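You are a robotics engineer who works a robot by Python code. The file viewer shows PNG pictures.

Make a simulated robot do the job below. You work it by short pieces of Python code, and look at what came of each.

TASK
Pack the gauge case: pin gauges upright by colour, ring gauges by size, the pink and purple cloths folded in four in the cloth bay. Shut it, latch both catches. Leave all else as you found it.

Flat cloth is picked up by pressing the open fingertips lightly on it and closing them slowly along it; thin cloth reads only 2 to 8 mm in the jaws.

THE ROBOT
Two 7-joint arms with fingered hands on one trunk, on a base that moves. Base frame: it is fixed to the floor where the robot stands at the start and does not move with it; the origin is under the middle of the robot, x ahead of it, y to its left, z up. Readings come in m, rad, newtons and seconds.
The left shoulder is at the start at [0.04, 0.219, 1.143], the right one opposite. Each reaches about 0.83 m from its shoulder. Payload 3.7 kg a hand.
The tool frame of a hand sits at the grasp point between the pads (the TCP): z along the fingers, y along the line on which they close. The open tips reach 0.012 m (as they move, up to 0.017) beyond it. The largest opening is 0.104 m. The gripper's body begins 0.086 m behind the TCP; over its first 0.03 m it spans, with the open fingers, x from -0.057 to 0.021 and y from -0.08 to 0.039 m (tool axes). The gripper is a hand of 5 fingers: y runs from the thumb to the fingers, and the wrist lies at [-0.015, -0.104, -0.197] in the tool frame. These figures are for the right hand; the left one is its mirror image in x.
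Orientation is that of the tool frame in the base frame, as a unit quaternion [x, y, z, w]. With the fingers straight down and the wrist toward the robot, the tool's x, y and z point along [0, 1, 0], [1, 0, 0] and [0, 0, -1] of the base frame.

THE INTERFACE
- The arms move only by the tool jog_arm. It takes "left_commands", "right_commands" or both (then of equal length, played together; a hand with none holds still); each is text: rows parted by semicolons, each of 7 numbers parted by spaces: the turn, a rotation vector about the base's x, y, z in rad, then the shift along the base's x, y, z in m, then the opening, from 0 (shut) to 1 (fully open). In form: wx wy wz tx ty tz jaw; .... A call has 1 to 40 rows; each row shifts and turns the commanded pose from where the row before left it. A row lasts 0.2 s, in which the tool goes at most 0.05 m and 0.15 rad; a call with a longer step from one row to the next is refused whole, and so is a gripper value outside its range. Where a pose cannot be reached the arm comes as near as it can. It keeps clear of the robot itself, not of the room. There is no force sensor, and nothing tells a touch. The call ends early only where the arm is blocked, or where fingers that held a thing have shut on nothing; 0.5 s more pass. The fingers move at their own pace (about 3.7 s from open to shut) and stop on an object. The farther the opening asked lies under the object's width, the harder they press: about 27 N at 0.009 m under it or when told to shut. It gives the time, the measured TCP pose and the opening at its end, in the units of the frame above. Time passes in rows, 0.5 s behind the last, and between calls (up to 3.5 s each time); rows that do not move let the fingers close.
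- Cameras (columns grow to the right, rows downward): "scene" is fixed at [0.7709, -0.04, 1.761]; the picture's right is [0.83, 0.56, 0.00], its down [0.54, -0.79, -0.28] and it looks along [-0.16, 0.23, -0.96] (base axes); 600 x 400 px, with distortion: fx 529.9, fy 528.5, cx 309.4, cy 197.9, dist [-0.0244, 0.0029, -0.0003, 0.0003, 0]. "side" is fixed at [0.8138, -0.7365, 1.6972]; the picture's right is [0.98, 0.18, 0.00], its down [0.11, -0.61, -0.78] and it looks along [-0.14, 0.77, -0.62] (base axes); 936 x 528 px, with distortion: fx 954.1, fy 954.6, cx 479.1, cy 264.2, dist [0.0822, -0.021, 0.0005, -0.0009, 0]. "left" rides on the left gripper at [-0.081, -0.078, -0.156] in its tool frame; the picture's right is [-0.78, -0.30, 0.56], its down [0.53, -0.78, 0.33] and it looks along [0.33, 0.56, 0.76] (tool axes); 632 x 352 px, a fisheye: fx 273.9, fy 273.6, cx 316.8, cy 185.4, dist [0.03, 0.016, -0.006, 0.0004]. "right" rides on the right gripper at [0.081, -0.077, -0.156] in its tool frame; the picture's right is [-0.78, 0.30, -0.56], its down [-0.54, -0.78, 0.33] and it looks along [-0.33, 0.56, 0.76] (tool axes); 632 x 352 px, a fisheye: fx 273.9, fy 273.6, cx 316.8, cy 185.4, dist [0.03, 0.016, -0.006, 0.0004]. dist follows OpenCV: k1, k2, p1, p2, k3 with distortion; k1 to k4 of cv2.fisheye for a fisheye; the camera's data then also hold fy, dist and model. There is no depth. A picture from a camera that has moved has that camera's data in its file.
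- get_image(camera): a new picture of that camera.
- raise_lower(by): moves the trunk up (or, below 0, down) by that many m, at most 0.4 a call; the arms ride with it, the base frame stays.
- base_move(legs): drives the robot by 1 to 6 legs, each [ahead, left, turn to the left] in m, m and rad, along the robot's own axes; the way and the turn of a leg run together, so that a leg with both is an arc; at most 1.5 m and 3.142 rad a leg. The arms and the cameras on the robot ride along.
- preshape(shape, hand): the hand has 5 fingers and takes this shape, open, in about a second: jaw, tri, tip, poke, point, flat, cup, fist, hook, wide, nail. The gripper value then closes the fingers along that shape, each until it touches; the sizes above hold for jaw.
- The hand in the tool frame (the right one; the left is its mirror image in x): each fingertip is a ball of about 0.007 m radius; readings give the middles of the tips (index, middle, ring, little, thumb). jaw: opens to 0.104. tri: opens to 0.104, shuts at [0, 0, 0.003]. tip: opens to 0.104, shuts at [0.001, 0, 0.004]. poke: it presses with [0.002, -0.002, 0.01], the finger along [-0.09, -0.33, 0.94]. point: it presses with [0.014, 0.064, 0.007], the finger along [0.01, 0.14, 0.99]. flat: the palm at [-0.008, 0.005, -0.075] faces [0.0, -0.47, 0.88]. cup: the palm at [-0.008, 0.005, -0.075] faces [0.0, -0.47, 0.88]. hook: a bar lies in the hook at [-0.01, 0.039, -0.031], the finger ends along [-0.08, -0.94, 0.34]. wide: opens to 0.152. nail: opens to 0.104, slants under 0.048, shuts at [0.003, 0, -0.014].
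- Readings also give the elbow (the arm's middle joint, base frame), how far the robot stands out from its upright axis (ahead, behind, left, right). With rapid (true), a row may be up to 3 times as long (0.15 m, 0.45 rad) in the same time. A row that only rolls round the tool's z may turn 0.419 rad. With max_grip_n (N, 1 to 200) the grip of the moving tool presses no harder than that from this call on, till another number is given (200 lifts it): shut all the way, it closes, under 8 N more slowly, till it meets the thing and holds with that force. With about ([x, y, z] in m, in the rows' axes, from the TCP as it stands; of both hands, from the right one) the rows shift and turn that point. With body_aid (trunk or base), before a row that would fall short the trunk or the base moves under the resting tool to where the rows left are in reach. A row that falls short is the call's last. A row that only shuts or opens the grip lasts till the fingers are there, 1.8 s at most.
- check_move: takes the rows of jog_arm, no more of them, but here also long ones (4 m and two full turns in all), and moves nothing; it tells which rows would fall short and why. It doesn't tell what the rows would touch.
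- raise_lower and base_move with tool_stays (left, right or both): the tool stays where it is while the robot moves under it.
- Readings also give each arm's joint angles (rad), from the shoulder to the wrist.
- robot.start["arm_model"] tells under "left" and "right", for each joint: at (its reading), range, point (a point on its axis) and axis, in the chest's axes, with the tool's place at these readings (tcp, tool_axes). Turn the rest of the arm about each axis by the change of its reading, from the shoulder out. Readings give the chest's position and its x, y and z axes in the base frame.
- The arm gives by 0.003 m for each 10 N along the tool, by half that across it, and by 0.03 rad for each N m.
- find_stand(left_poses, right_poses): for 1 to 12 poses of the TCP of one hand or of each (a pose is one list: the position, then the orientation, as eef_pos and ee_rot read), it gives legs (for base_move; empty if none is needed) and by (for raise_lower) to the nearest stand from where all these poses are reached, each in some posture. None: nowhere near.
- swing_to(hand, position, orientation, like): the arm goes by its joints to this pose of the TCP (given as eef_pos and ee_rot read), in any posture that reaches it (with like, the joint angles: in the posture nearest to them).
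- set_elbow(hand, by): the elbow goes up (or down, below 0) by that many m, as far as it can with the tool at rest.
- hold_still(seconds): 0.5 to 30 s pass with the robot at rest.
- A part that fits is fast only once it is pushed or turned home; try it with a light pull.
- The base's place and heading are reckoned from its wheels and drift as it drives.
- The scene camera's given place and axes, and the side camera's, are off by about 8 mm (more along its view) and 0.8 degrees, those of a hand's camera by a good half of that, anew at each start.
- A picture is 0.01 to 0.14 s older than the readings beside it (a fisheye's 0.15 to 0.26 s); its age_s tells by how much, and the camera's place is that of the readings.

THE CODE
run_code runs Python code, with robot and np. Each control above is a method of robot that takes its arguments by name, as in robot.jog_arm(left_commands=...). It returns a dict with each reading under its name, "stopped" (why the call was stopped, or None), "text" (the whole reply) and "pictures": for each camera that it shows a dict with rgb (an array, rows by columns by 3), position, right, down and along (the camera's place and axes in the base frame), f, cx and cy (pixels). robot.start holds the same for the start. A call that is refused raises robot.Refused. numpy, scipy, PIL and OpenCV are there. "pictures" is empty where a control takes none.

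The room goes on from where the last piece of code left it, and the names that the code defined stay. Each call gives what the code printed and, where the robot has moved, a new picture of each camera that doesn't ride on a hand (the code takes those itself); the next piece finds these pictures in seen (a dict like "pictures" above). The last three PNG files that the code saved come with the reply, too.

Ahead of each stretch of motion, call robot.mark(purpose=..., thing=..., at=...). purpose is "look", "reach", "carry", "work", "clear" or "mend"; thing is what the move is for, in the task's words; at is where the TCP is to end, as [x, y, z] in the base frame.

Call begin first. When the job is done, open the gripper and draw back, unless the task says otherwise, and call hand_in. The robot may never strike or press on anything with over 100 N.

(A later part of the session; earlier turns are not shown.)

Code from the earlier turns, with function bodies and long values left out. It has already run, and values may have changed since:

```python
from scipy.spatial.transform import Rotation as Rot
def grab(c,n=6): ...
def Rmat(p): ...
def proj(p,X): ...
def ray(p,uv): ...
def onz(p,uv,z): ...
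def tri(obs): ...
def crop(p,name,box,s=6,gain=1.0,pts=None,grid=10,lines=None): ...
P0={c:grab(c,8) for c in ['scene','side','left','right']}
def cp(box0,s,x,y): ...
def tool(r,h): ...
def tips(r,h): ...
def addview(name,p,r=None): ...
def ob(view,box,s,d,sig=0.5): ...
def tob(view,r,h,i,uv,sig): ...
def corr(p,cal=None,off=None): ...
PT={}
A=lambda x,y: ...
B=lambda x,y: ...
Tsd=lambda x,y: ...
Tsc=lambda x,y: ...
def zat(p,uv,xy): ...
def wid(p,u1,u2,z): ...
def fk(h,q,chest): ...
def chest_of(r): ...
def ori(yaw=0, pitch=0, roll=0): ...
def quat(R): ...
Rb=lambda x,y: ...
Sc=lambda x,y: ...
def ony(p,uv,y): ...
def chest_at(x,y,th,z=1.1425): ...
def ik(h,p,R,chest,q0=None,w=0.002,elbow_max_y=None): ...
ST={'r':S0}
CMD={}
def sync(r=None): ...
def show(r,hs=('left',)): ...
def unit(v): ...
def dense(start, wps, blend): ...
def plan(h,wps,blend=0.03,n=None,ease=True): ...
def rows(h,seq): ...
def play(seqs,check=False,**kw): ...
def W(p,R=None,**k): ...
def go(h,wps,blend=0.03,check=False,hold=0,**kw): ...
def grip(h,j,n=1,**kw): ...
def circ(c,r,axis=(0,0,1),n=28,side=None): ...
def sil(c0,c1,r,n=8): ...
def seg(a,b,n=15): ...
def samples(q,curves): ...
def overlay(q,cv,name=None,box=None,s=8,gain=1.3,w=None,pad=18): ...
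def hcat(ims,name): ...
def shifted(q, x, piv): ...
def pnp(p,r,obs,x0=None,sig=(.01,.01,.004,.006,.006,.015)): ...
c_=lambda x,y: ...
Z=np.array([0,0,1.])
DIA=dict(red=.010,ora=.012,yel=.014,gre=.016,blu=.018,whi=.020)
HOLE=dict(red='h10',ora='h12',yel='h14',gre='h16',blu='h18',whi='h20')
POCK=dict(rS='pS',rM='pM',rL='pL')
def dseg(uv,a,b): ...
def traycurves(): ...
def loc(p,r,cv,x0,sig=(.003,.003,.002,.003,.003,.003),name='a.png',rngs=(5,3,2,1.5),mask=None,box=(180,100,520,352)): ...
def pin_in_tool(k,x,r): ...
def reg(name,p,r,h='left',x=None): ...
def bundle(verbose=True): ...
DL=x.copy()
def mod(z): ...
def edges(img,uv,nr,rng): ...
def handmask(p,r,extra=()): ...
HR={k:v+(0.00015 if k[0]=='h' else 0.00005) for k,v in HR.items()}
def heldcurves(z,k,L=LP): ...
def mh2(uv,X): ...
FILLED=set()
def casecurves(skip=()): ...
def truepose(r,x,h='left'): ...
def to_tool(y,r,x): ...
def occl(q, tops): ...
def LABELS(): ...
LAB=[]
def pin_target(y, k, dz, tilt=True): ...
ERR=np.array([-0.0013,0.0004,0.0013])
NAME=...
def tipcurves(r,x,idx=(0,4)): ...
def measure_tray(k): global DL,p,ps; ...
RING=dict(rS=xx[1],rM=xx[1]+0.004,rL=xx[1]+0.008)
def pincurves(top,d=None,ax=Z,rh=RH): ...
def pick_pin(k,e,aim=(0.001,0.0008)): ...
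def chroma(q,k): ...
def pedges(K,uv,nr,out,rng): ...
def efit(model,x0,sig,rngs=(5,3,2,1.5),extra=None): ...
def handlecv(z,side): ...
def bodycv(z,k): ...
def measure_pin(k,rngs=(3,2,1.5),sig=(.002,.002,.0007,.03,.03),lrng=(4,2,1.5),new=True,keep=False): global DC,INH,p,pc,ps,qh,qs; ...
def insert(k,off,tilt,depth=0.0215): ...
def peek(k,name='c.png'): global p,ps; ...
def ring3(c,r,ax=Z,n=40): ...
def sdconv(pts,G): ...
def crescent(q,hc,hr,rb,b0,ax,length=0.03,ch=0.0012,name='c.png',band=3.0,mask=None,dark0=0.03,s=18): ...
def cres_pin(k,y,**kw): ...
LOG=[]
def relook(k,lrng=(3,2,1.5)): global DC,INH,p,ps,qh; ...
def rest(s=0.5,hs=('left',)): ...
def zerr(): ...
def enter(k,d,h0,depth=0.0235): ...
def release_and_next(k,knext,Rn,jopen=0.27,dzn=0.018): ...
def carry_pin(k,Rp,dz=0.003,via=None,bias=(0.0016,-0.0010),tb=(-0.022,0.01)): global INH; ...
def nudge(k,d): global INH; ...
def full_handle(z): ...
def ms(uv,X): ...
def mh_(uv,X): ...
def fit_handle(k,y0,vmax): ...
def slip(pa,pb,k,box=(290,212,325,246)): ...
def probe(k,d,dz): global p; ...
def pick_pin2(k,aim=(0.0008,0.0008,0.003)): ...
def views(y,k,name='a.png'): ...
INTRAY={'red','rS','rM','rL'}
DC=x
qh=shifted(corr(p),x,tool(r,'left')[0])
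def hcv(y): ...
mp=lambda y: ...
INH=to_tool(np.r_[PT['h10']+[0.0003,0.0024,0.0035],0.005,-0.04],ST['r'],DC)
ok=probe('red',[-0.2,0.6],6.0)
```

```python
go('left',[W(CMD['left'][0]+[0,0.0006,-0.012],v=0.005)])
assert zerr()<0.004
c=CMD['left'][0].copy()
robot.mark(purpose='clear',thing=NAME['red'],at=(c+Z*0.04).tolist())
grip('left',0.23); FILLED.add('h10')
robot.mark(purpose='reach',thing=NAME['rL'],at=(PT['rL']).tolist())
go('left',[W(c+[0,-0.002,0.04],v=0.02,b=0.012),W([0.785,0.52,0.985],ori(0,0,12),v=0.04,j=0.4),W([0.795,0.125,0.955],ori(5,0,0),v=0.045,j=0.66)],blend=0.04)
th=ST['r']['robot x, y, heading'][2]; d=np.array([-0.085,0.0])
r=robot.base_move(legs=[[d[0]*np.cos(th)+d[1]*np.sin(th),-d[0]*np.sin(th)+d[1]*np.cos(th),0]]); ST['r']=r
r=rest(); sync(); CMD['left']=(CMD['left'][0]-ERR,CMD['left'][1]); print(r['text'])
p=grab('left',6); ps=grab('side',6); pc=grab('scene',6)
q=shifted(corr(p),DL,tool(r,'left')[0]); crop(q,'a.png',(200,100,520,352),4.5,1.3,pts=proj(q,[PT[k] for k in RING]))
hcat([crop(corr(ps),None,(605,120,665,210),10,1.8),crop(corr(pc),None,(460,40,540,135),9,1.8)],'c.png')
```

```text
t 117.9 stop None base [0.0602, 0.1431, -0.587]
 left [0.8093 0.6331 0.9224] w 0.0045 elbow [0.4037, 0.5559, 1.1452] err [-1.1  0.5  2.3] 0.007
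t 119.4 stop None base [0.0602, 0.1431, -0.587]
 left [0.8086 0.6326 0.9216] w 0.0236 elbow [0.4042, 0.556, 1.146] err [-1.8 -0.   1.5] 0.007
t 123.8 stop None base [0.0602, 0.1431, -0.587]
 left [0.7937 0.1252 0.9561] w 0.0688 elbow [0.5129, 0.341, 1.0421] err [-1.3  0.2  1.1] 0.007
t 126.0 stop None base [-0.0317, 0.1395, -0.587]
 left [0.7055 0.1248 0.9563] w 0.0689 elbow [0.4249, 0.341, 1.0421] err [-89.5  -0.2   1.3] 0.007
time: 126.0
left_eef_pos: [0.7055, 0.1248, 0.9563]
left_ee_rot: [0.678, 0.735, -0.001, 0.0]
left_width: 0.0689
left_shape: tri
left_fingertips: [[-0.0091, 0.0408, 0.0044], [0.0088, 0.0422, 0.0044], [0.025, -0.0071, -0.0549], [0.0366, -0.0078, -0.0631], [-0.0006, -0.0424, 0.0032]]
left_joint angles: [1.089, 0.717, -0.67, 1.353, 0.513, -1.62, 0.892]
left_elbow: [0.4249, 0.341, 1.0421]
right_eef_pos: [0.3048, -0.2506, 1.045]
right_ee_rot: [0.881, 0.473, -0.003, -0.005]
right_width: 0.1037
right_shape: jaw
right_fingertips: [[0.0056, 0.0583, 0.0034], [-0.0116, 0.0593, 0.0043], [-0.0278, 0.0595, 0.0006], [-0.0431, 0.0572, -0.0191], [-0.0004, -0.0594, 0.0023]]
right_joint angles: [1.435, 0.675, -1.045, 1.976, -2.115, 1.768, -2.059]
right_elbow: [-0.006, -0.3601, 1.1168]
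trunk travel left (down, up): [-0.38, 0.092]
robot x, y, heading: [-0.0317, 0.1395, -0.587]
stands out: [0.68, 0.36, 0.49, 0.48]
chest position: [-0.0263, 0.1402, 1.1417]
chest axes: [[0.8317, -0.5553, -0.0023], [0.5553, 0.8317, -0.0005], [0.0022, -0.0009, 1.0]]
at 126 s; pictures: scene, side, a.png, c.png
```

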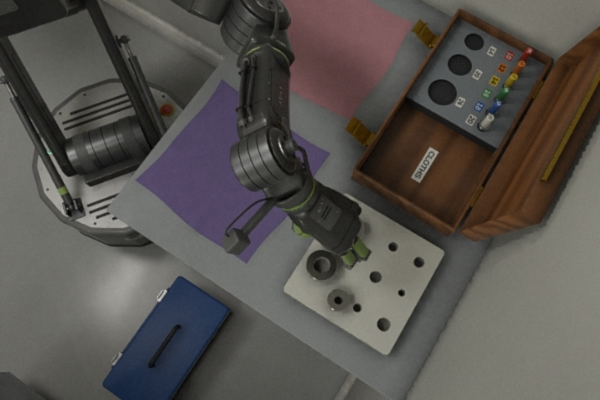

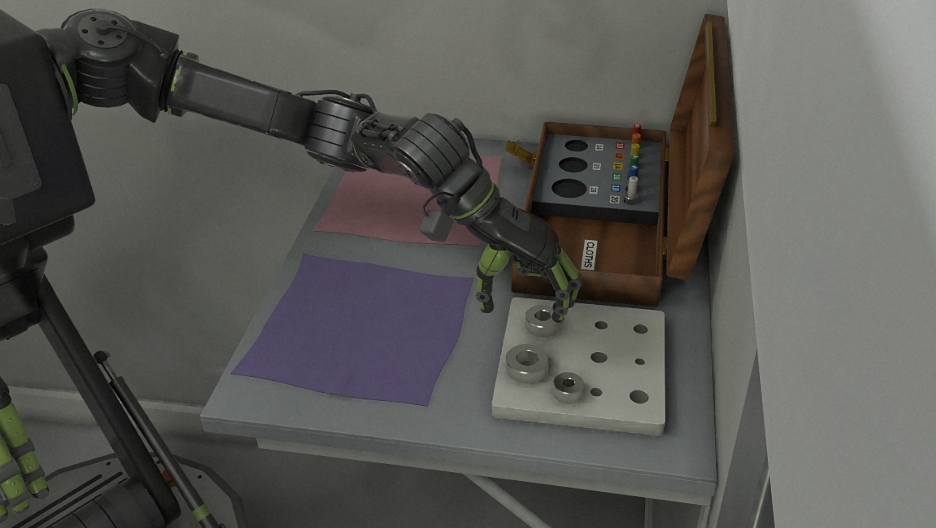

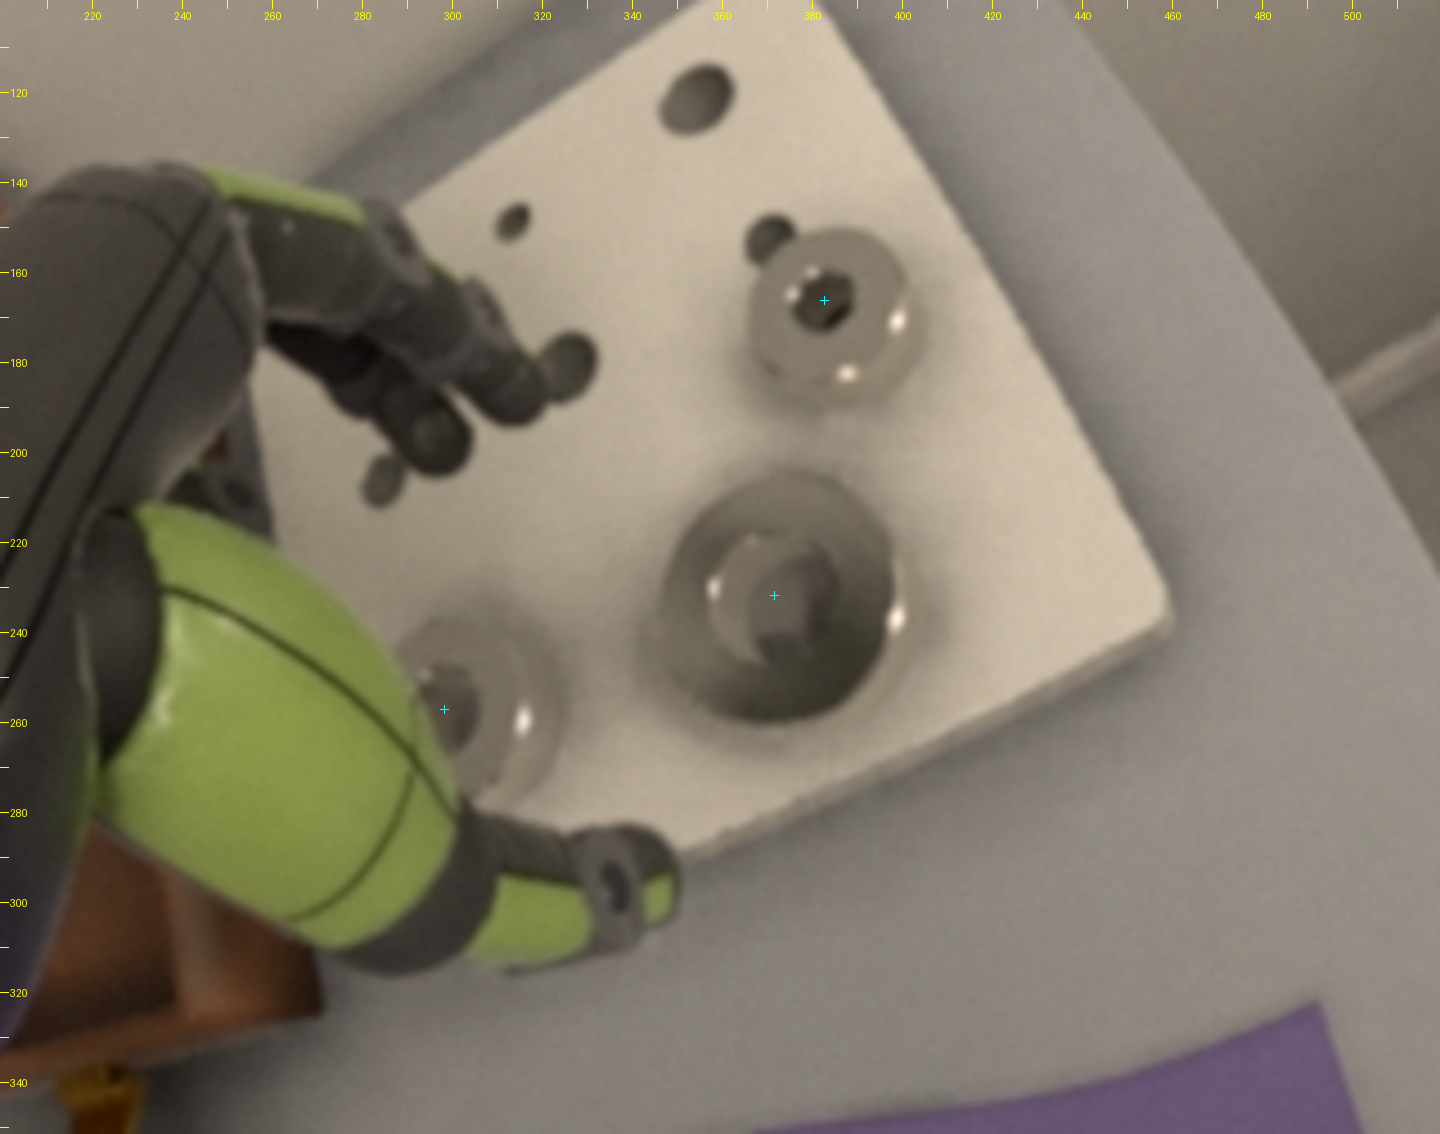

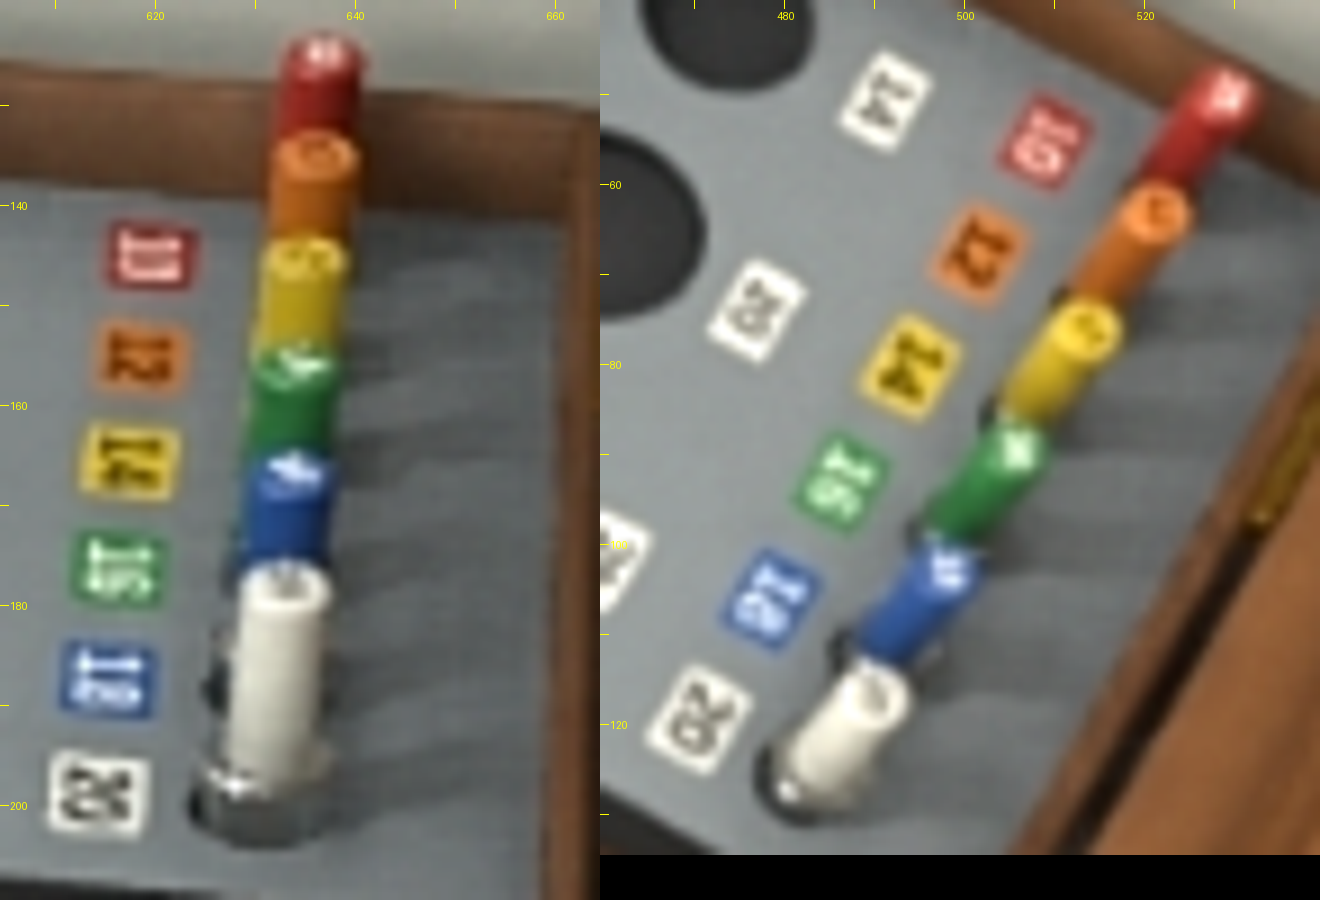

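```python
qs=corr(ps); qc=corr(pc); KS=list(DIA)
def thcv(z): return [circ(np.r_[z[2+2*i:4+2*i],z[0]],DIA[k]/2+z[1],n=20) for i,k in enumerate(KS)]
z,s_,tg=efit(lambda z:[(qs,thcv(z),None),(qc,thcv(z),None)],np.r_[0.8755,0.0012,np.concatenate([PT[k][:2] for k in KS])],[.002,.001]+[.001]*12,(2,1.5)); print(z[:2],(z[2:]-np.concatenate([PT[k][:2] for k in KS]))*1000)
TH=thcv(z); ZT=z[0]
def ringcv(top,R_,h=0.018,ax=Z,bore=None):
    cv=[circ(top-ax*0.0012,R_-0.0002,ax,32,'far'),sil(top-ax*0.003,top-ax*(h-0.003),R_,4),circ(top-ax*(h-0.0012),R_-0.0002,ax,32,'near')]
    return cv
qs0=corr(P0['side']); qc0=corr(P0['scene'])
for k in RING:
    z,s_,tg=efit(lambda z:[(qs0,ringcv(z[:3],z[3],z[4]),None),(qc0,ringcv(z[:3],z[3],z[4]),None)],np.r_[PT[k],RING[k]+0.0005,0.018],[.0005,.0005,.0005,.001,.002],(2,1.5)); print(k,z,PT[k])
for k in ['pL','pM']:
    z,s_,tg=efit(lambda z:[(qs0,[circ(PT[k]-Z*z[0],HR[k],side='far',n=24)],None)],[0.008],[.004],(1.5,1.5)); print(k,'depth',z)
def loc_tray(r,x0,sig=(.003,.003,.001,.003,.003,.005),rngs=(4,2,1.5),hold=None):
    q=corr(p); piv=tool(r,'left')[0]; m=handmask(p,r); q0=shifted(q,x0,piv)
    cs=[(proj(q0,PT[k]-Z*.008)[0],(RING[k]+.008)*q['f']/np.linalg.norm(PT[k]-q0['position'])) for k in INTRAY if k in RING]
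    def mm(uv,X):
        w=m(uv,X)
        for c_,rad in cs: w=w*(np.linalg.norm(uv-c_,axis=1)>rad)
        return w
    rc=[circ(PT[k]-Z*0.001,RING[k],Z,24,'far') for k in INTRAY if k in RING]
    x,sd_,tg=efit(lambda x:[(shifted(q,x,piv),TH,mm),(shifted(q,x,piv),rc,m),(corr(ps),tipcurves(r,x),None)],x0,sig,rngs)
    print('DL',(x*1000).round(1),'sd',(sd_*1000).round(2)); overlay(shifted(q,x,piv),TH+rc,'a.png',(220,60,500,352),4,1.3,w=np.r_[tg[0][2],tg[1][2]]); return x
DL_old=DL.copy(); DL=loc_tray(ST['r'],DL)
```

```text
[0.8749 0.0012] [-0.1322 -0.0824 -0.0396  0.0048 -0.1168  0.1647 -0.177  -0.0725 -0.1372 -0.0017 -0.0101 -0.5086]
rS [0.7658 0.069  0.8937 0.0178 0.0195] [0.7662 0.0687 0.8936]
rM [0.7209 0.1816 0.8936 0.0223 0.0188] [0.7207 0.1815 0.8936]
rL [0.7125 0.1011 0.8939 0.026  0.0189] [0.7131 0.1009 0.8936]
pL depth [0.0076]
pM depth [0.0077]
DL [-2.1 -6.2 -1.  -5.2  0.2 -3.8] sd [0.4  0.45 0.56 2.61 2.46 2.59]
at 126 s; pictures: a.png
```

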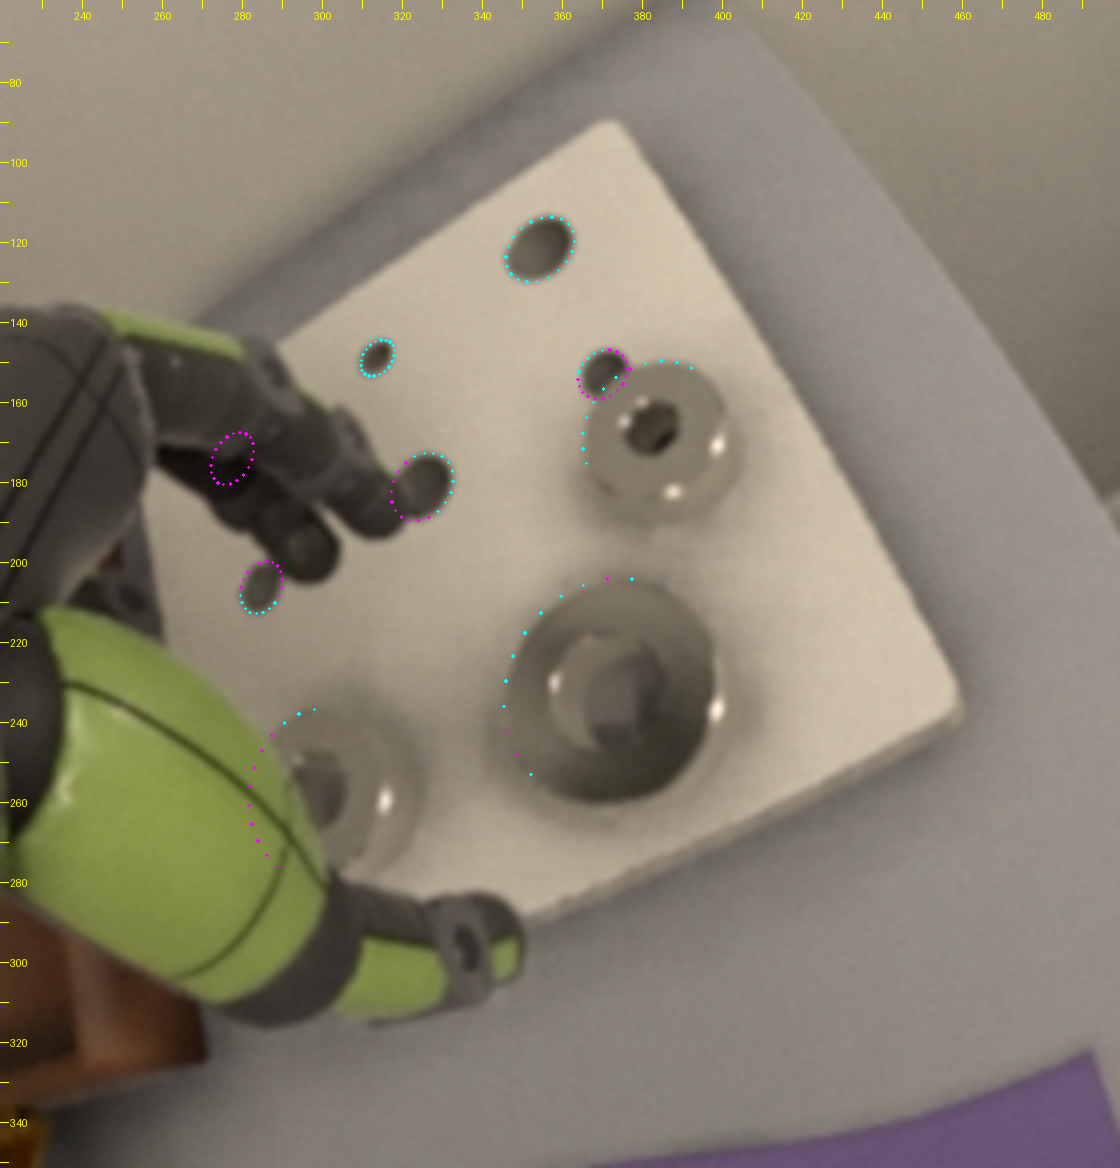

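```python
PT['rS'][:2]=[0.766,0.0689]; PT['rM'][:2]=[0.7208,0.1816]; PT['rL'][:2]=[0.7127,0.1010]
RR=dict(rS=.018,rM=.022,rL=.026); HRING=0.019
def ring_grasp_pose(k,Rg,below=0.005):
    Rt=Rot.from_rotvec(DL[3:]).as_matrix()@Rg
    return PT[k]-Z*below-Rt@np.array([0,0.0003,0.004])-DL[:3]-ERR
Rg=ori(15); t=ring_grasp_pose('rL',Rg)
robot.mark(purpose='reach',thing=NAME['rL'],at=t.tolist())
go('left',[W(t+Z*0.025,Rg,v=0.02,b=0.008,j=0.62),W(t,v=0.01)])
r=grip('left',0.0,max_grip_n=15); print(r['left_fingertips']); INTRAY.discard('rL')
p=grab('left',4); ps=grab('side',4)
hcat([crop(corr(p),None,(240,160,400,310),6,1.4),crop(corr(ps),None,(480,300,600,400),8,1.4)],'a.png')
```

```text
t 127.7 stop None base [-0.0317, 0.1395, -0.587]
 left [0.7145 0.1074 0.8937] w 0.0643 elbow [0.419, 0.309, 1.0198] err [-1.3  0.7  1.4] 0.003
t 129.2 stop None base [-0.0317, 0.1395, -0.587]
 left [0.7145 0.1072 0.893 ] w 0.0439 elbow [0.419, 0.309, 1.0198] err [-1.3  0.5  0.7] 0.002
[[-0.009, 0.0292, 0.0043], [0.008, 0.0282, 0.0043], [0.0256, -0.0074, -0.061], [0.0359, -0.0089, -0.0659], [0.0001, -0.0306, 0.003]]
at 129 s; pictures: scene, side, a.png
```

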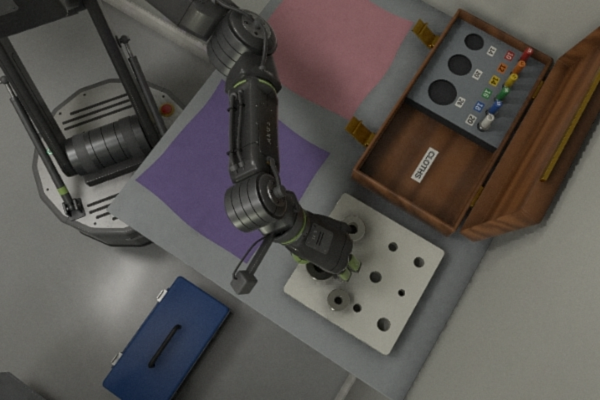

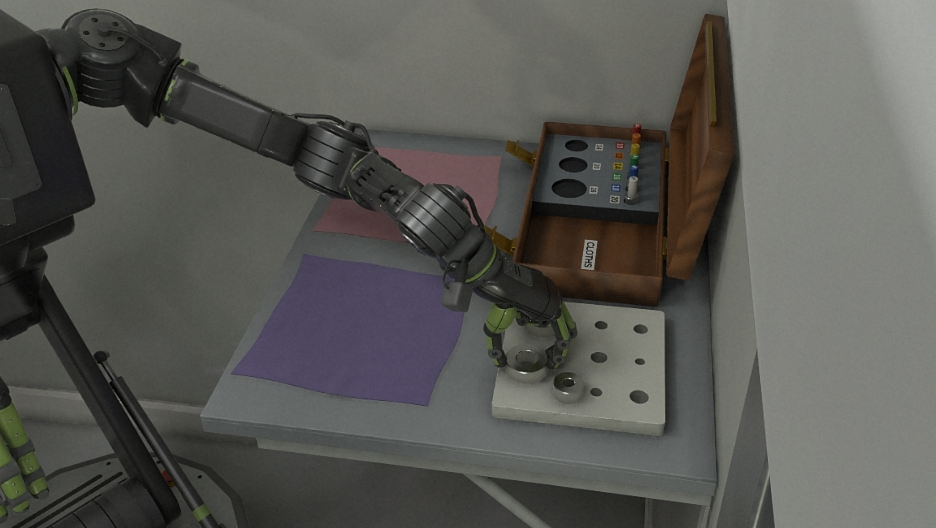

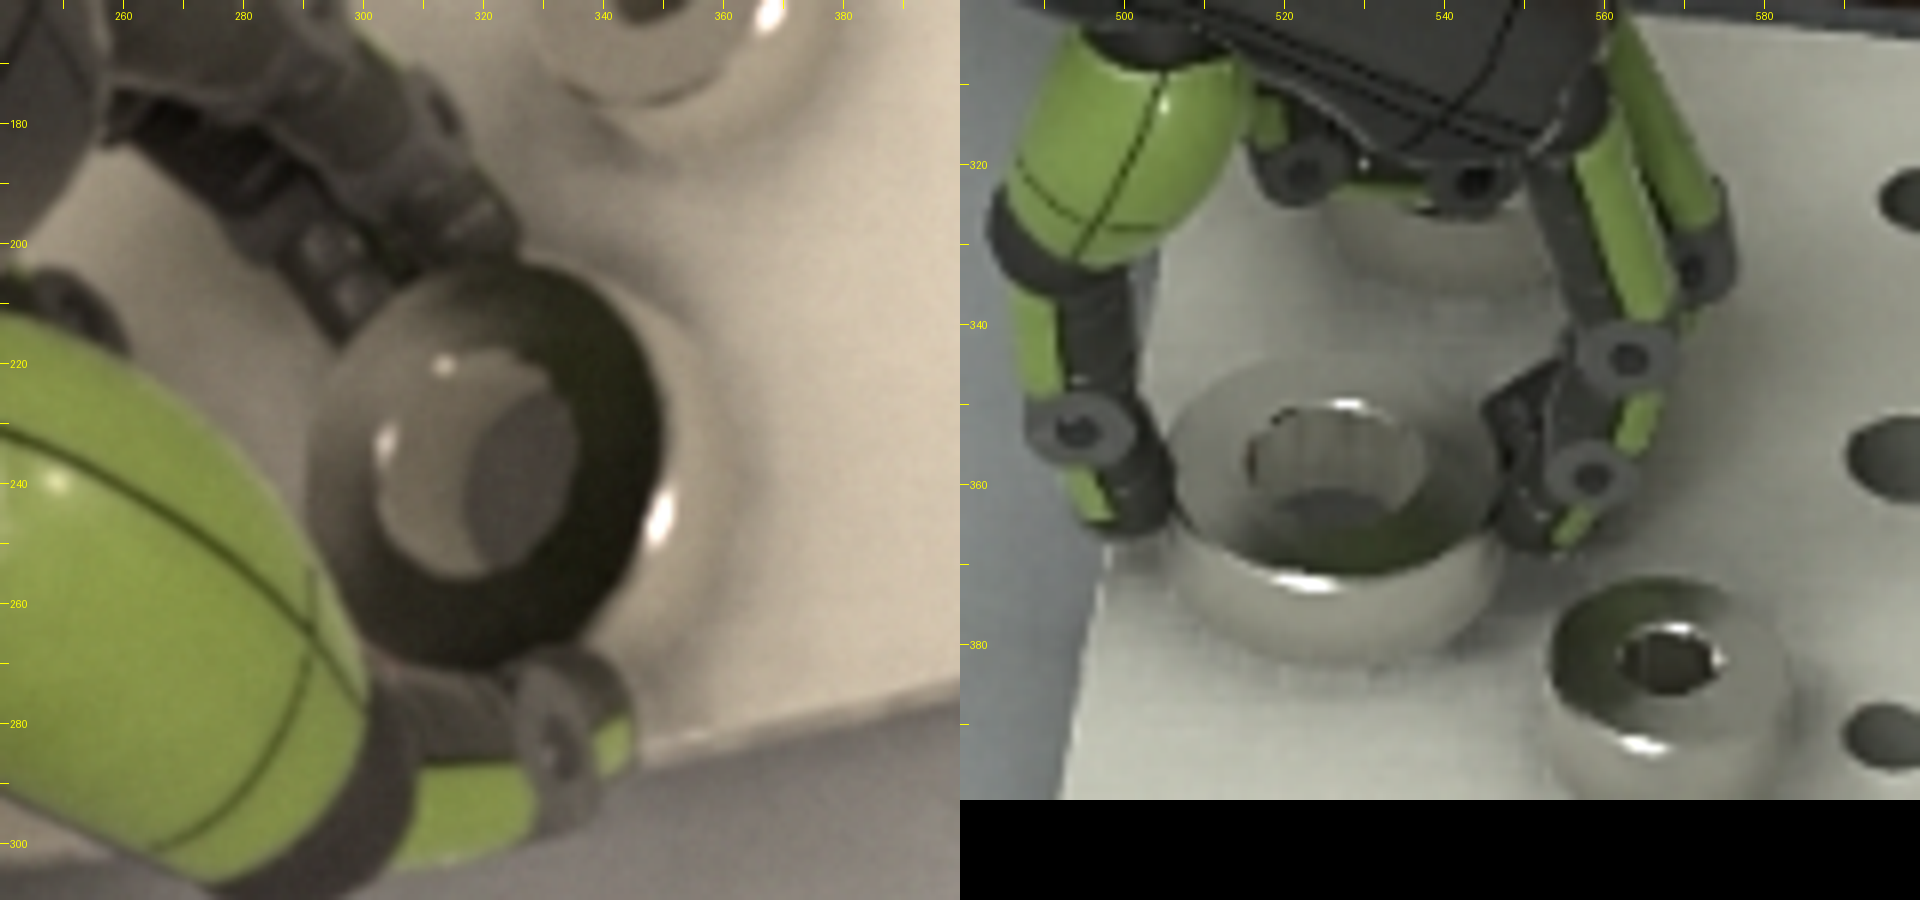

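```python
DC=np.array([0.0008,-0.0062,-0.0037,-0.007,0.003,-0.005])
def carry_ring(k,Rp,dz=0.004):
    global INH
    r=ST['r']; c=CMD['left'][0].copy(); P,R=truepose(r,DL)
    INH=(R.T@(PT[k]-Z*HRING-P),R.T@Z); Q=Rot.from_rotvec(DC[3:]).as_matrix()
    Rp=Rot.from_rotvec(np.cross(Q@Rp@INH[1],Z)).as_matrix()@Rp
    t=PT[POCK[k]]+Z*dz-Q@Rp@INH[0]-DC[:3]-ERR; H=c[2]+0.062
    robot.mark(purpose='carry',thing=NAME[k],at=(t-Z*(dz+0.006)).tolist())
    return go('left',[W([c[0],c[1],H],v=0.018,b=0.025),W([t[0],t[1],H],Rp,v=0.04,b=0.022),W(t,v=0.015)],hold=3)
def look_ring(k):
    global DC,p,ps,pc,qh,qs,qc,INH
    r=ST['r']; p=grab('left',8); ps=grab('side',8); pc=grab('scene',8); q=corr(p); qs=corr(ps); qc=corr(pc); piv=tool(r,'left')[0]
    P,R=truepose(r,DC); b=P+R@INH[0]; ax=R@INH[1]; q0=shifted(q,DC,piv); ub=proj(q0,[b+ax*HRING,b])
    m0=handmask(p,r,[(ub[0],ub[1],RR[k]*1380+3)]); mh=handmask(p,r)
    cv=[circ(PT[n],HR[n],n=48) for n in('pS','pM','pL') if n not in FILLED]+LAB
    pv=sum([pincurves(PT[h]+Z*0.041) for h in HOLE.values()],[])
    x,sd_,tg0=efit(lambda x:[(shifted(q,x,piv),cv,m0),(shifted(q,x,piv),pv,lambda u,X:0.5*m0(u,X)),(qs,tipcurves(r,x),lambda u,X:np.full(len(u),0.5))],DC,(.002,.002,.0007,.003,.003,.003),(4,2,1.5))
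    DC=x; qh=shifted(q,x,piv); P,R=truepose(r,DC); b=P+R@INH[0]; ax=R@INH[1]
    print('DC',(DC*1000).round(1),(sd_*1000).round(2),'predicted',((b-PT[POCK[k]])*1000).round(2),ax.round(3))
    overlay(qh,cv+pv,'a.png',(160,40,560,352),3.5,1.6,w=np.r_[tg0[0][2],tg0[1][2]])
    o=crescent(qh,PT[POCK[k]],HR[POCK[k]],RR[k],b,ax,length=HRING,mask=mh,dark0=0.12,name='c.png',s=9)
    os_=crescent(qs,PT[POCK[k]],HR[POCK[k]],RR[k],b,ax,length=HRING,dark0=0.12,name=None,mask=lambda uv,X:(uv[:,1]>proj(qs,PT[POCK[k]])[0][1]+1)*1.0)
    y=np.r_[PT[POCK[k]]+o,ax[:2]/ax[2]]; rc=ringcv(y[:3]+ax*HRING,RR[k],HRING,ax)
    u=proj(qs,y[:3])[0].astype(int); v=proj(qc,y[:3])[0].astype(int)
    hcat([overlay(qh,rc,None,(275,190,385,290),7,1.8),overlay(qs,rc,None,(u[0]-28,u[1]-32,u[0]+28,u[1]+18),11,2.2),overlay(qc,rc,None,(v[0]-20,v[1]-22,v[0]+22,v[1]+20),11,2.2)],'b.png')
    return y
# label outlines as extra landmarks, fitted in the pictures already taken
def rect(z):
    a=0.0185; ex=np.array([np.cos(a),np.sin(a),0]); ey=np.array([-np.sin(a),np.cos(a),0]); c=np.array([z[0],z[1],0.8846]); w,h=z[2],z[3]
    return [seg(c+s*w*ex-0.7*h*ey,c+s*w*ex+0.7*h*ey,5) for s in(-1,1)]+[seg(c+s*h*ey-0.7*w*ex,c+s*h*ey+0.7*w*ex,5) for s in(-1,1)]
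k_,pl,rl,dcl,_=[l for l in LOG if l[0]=='ora'][0]; ql=shifted(corr(pl),dcl,tool(rl,'left')[0]); LAB=[]
for xy in [(690,731),(794,665),(910,585),(1039,494),(1178,390),(1319,273),(779,851),(1013,722),(1338,509)]:
    c=onz(ql,cp((180,100),4,*xy),0.8846)
    z,s_,_=efit(lambda z:[(ql,rect(z),None)],[c[0],c[1],0.0075,0.0095],[.001]*4,(3,2,1.5)); LAB+=rect(z); print(z)
carry_ring('rL',ori(35)); y=look_ring('rL')
```

```text
[0.7886 0.6299 0.0074 0.0104]
[0.7891 0.5984 0.0073 0.0101]
[0.7897 0.5669 0.0072 0.01  ]
[0.7903 0.5354 0.0073 0.0101]
[0.7908 0.5038 0.0072 0.0101]
[0.7914 0.4723 0.007  0.01  ]
[0.7557 0.6194 0.0062 0.0099]
[0.7568 0.5604 0.0061 0.0099]
[0.758  0.4922 0.0061 0.01  ]
t 134.1 stop None base [-0.0317, 0.1395, -0.587]
 left [0.7198 0.4975 0.9101] w 0.0431 elbow [0.341, 0.5289, 1.0869] err [-1.3  0.2  1.8] 0.004
DC [ 1.3 -5.4 -3.4 -7.4  1.7 -3.7] [0.24 0.29 0.44 2.49 2.71 2.07] predicted [0.57 0.59 4.82] [-0.001  0.004  1.   ]
crescent offset [0.29 0.16 4.82] hole shift [0.06 0.08] blur 0.73 rms 1.43
crescent offset [0.61 0.42 4.82] hole shift [0.21 0.35] blur 0.09 rms 2.07
at 134 s; pictures: scene, side, a.png, c.png, b.png
```

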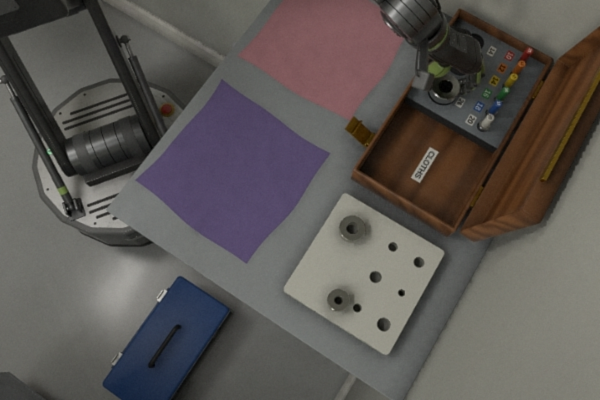

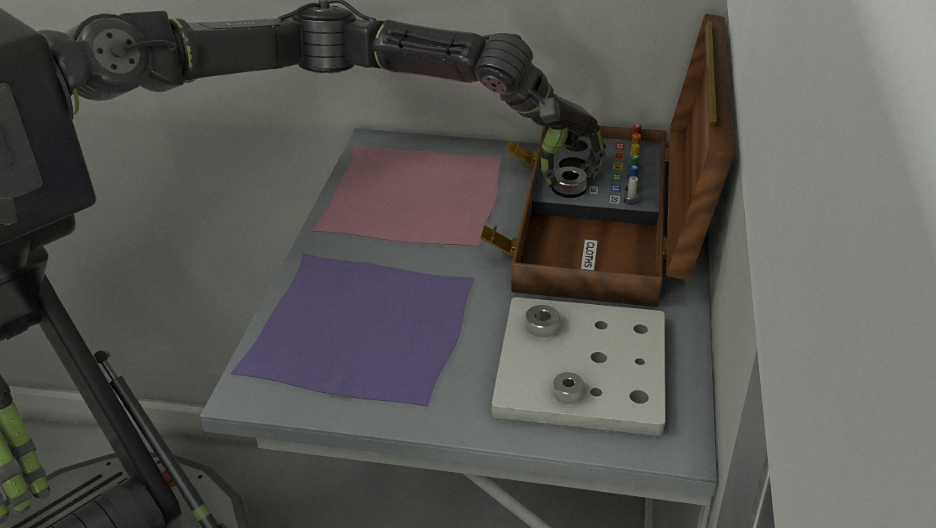

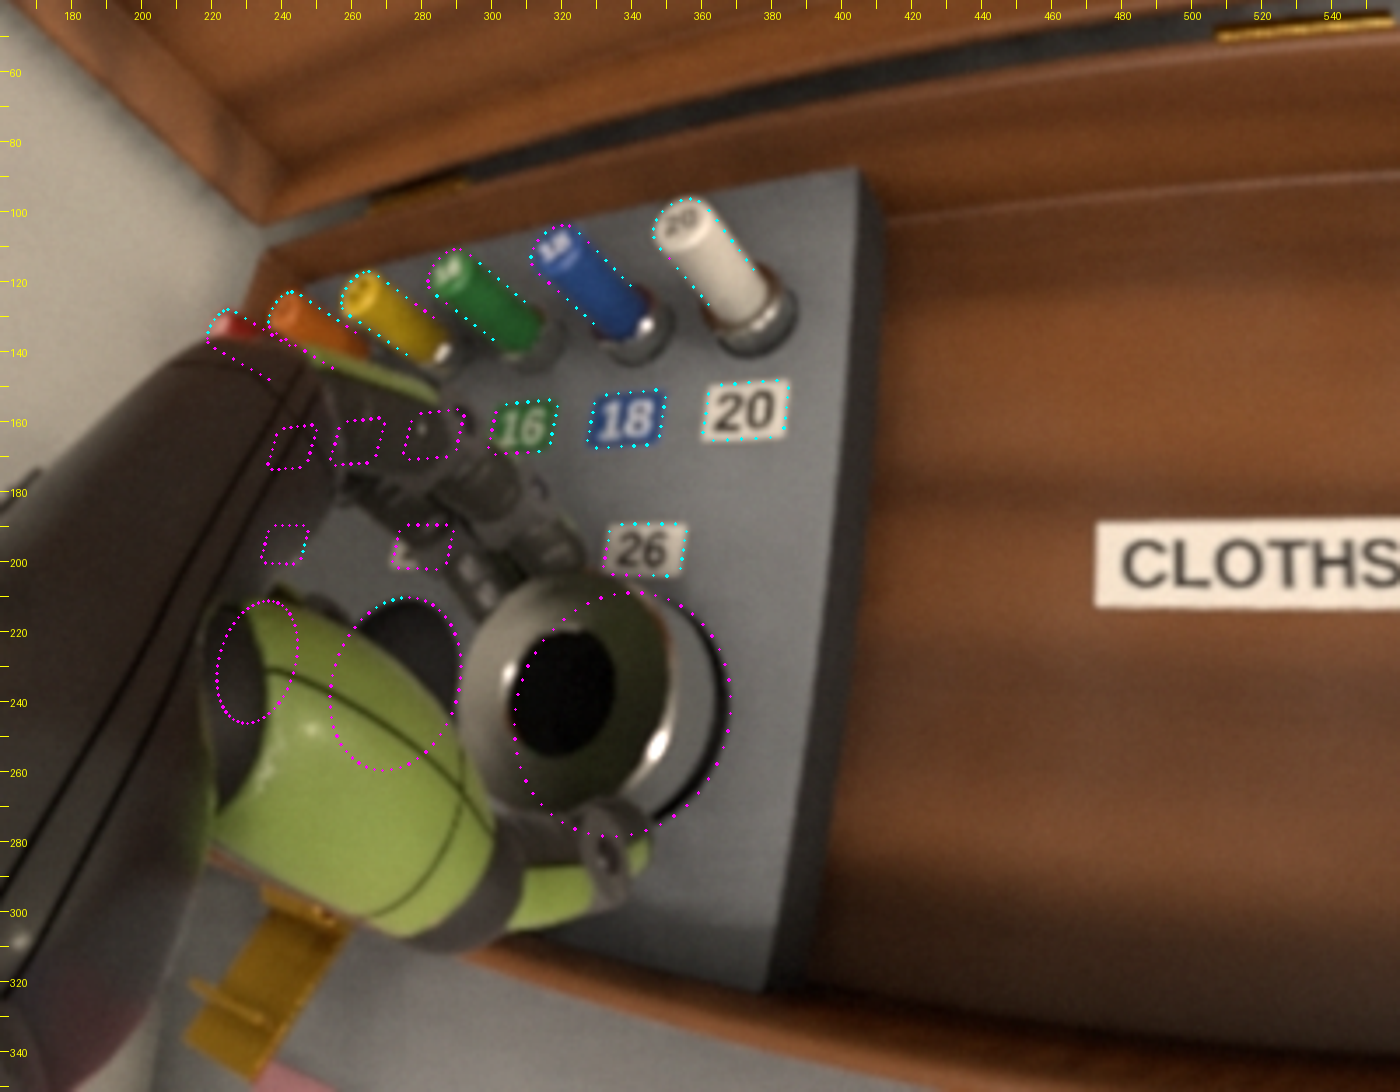

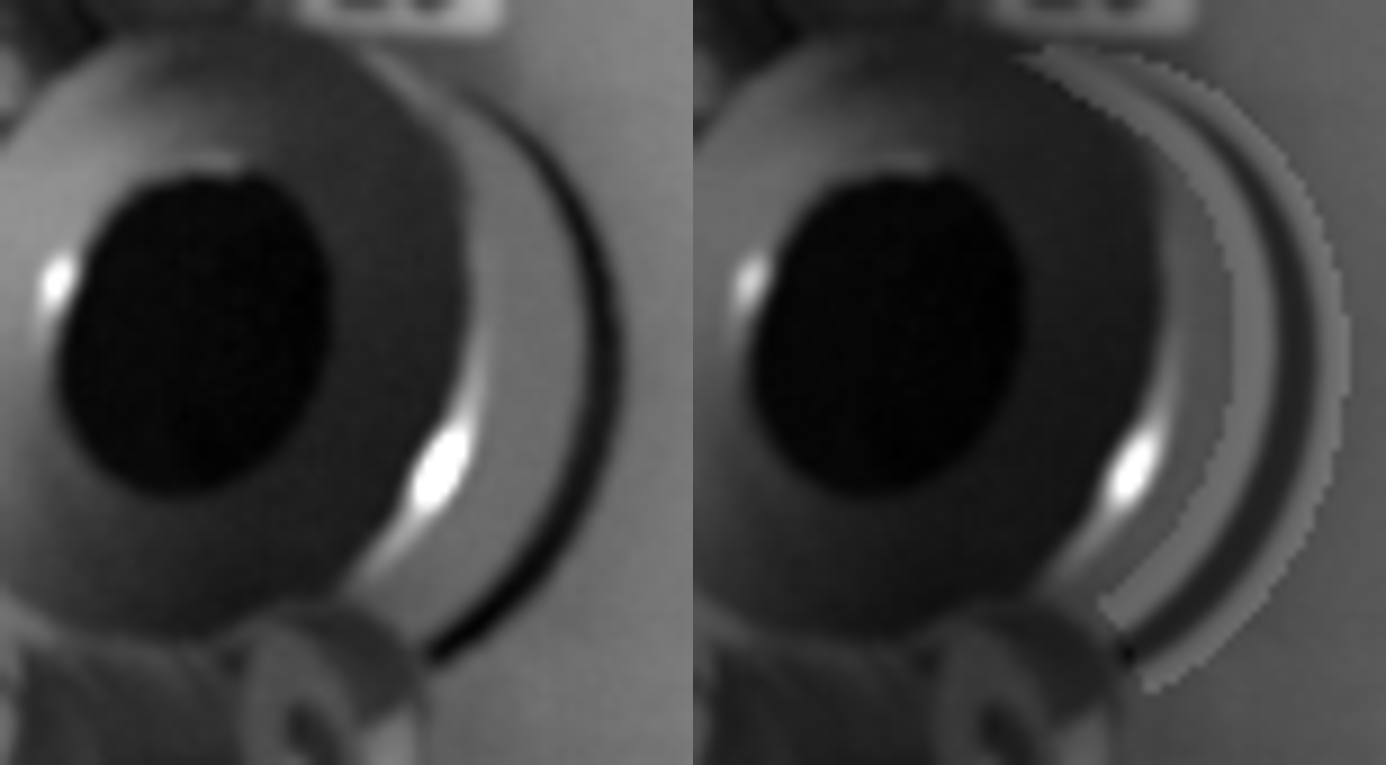

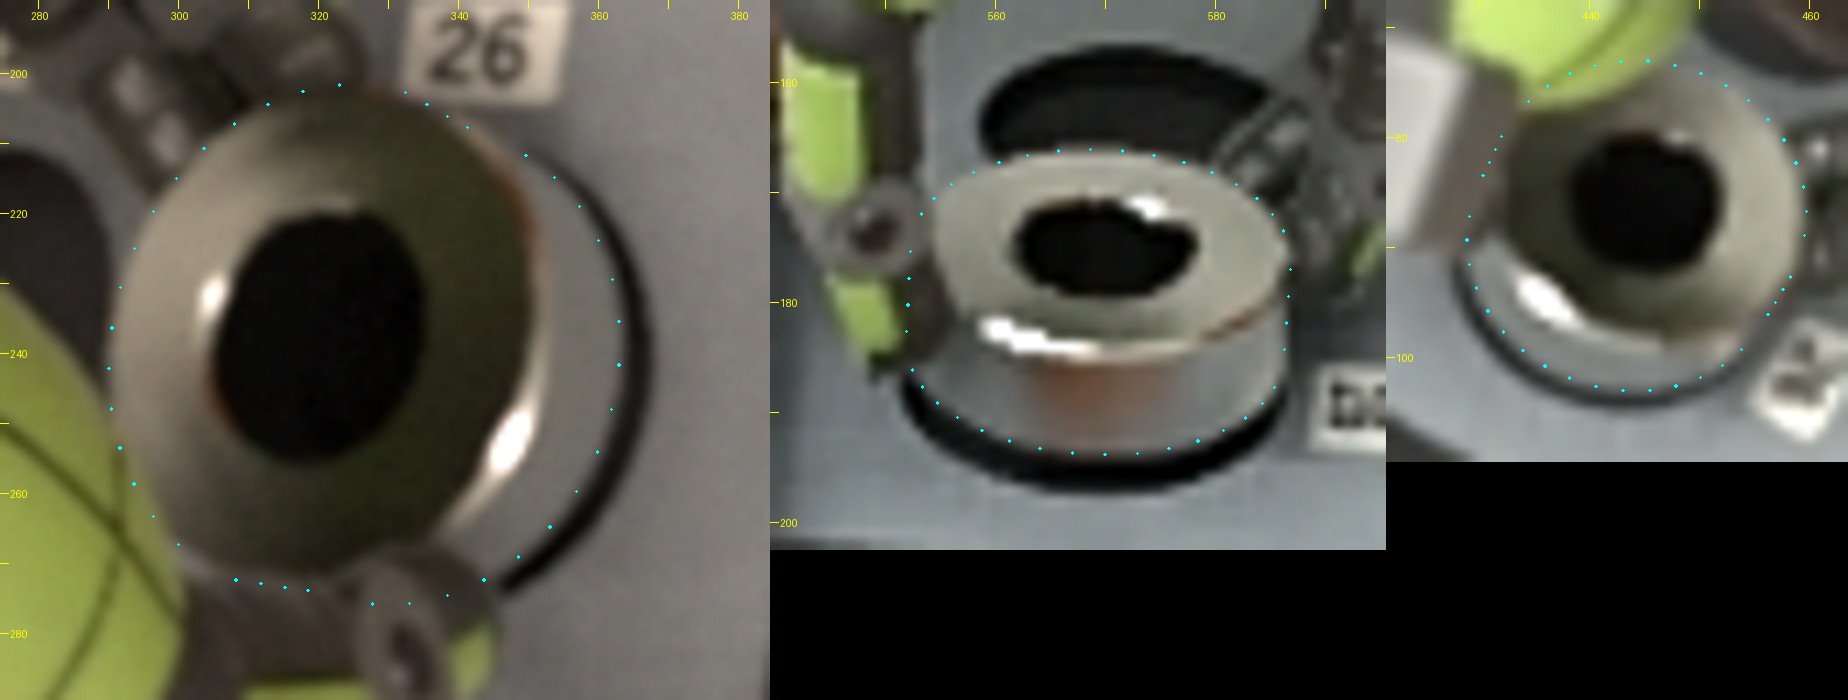

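```python
def seat_ring(k,d,h,depth=0.0058):
    c=CMD['left'][0].copy(); d=np.r_[d,0]/1000; z0=zerr()
    go('left',[W(c+d-Z*0.002,v=0.002),W(c+d-Z*(h+depth),v=0.003)],blend=0.0005,hold=1)
    print('dzerr',(zerr()-z0)*1000,ST['r']['left_fingertips']); return zerr()-z0<0.0016
def ring_next(k,jo,knext,Rg,jn):
    c=CMD['left'][0].copy(); robot.mark(purpose='clear',thing=NAME[k],at=(c+Z*0.04).tolist())
    grip('left',jo); FILLED.add(POCK[k]); t=ring_grasp_pose(knext,Rg)
    robot.mark(purpose='reach',thing=NAME[knext],at=t.tolist())
    go('left',[W(c+Z*0.05,v=0.02,b=0.02),W([t[0],t[1],0.945],Rg,v=0.045,b=0.018,j=jn),W(t+Z*0.018,v=0.015)],hold=2)
if seat_ring('rL',[-0.4,-0.2],0.0048):
    ring_next('rL',0.57,'rM',ori(5),0.55)
    p=grab('left',6); ps=grab('side',6); pc=grab('scene',6); DL=loc_tray(ST['r'],DL)
    qs=corr(ps); qc=corr(pc); rc=ringcv(PT['pL']+Z*(HRING-0.0077),RR['rL'],HRING)[:2]
    hcat([overlay(qs,rc,None,(535,155,605,210),12,2),overlay(qc,rc,None,(415,65,470,115),12,2)],'b.png')
```

```text
t 135.4 stop None base [-0.0317, 0.1395, -0.587]
 left [0.7192 0.4975 0.8996] w 0.0430 elbow [0.34, 0.5291, 1.085] err [-1.5  0.4  1.9] 0.004
dzerr 0.09999999999998899 [[-0.009, 0.0292, 0.0043], [0.008, 0.0282, 0.0043], [0.0253, -0.0046, -0.0659], [0.0376, -0.0062, -0.0708], [0.0001, -0.0306, 0.003]]
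t 136.7 stop None base [-0.0317, 0.1395, -0.587]
 left [0.7192 0.4979 0.8999] w 0.0597 elbow [0.34, 0.5291, 1.085] err [-1.5  0.8  2.2] 0.004
t 139.9 stop None base [-0.0317, 0.1395, -0.587]
 left [0.7221 0.1873 0.9121] w 0.0568 elbow [0.409, 0.383, 1.0242] err [-1.8 -0.1  1.8] 0.006
DL [-0.9 -5.7 -1.4 -6.2 -0.  -5.1] sd [0.26 0.27 0.31 2.34 1.95 1.86]
at 140 s; pictures: scene, side, a.png, b.png
```

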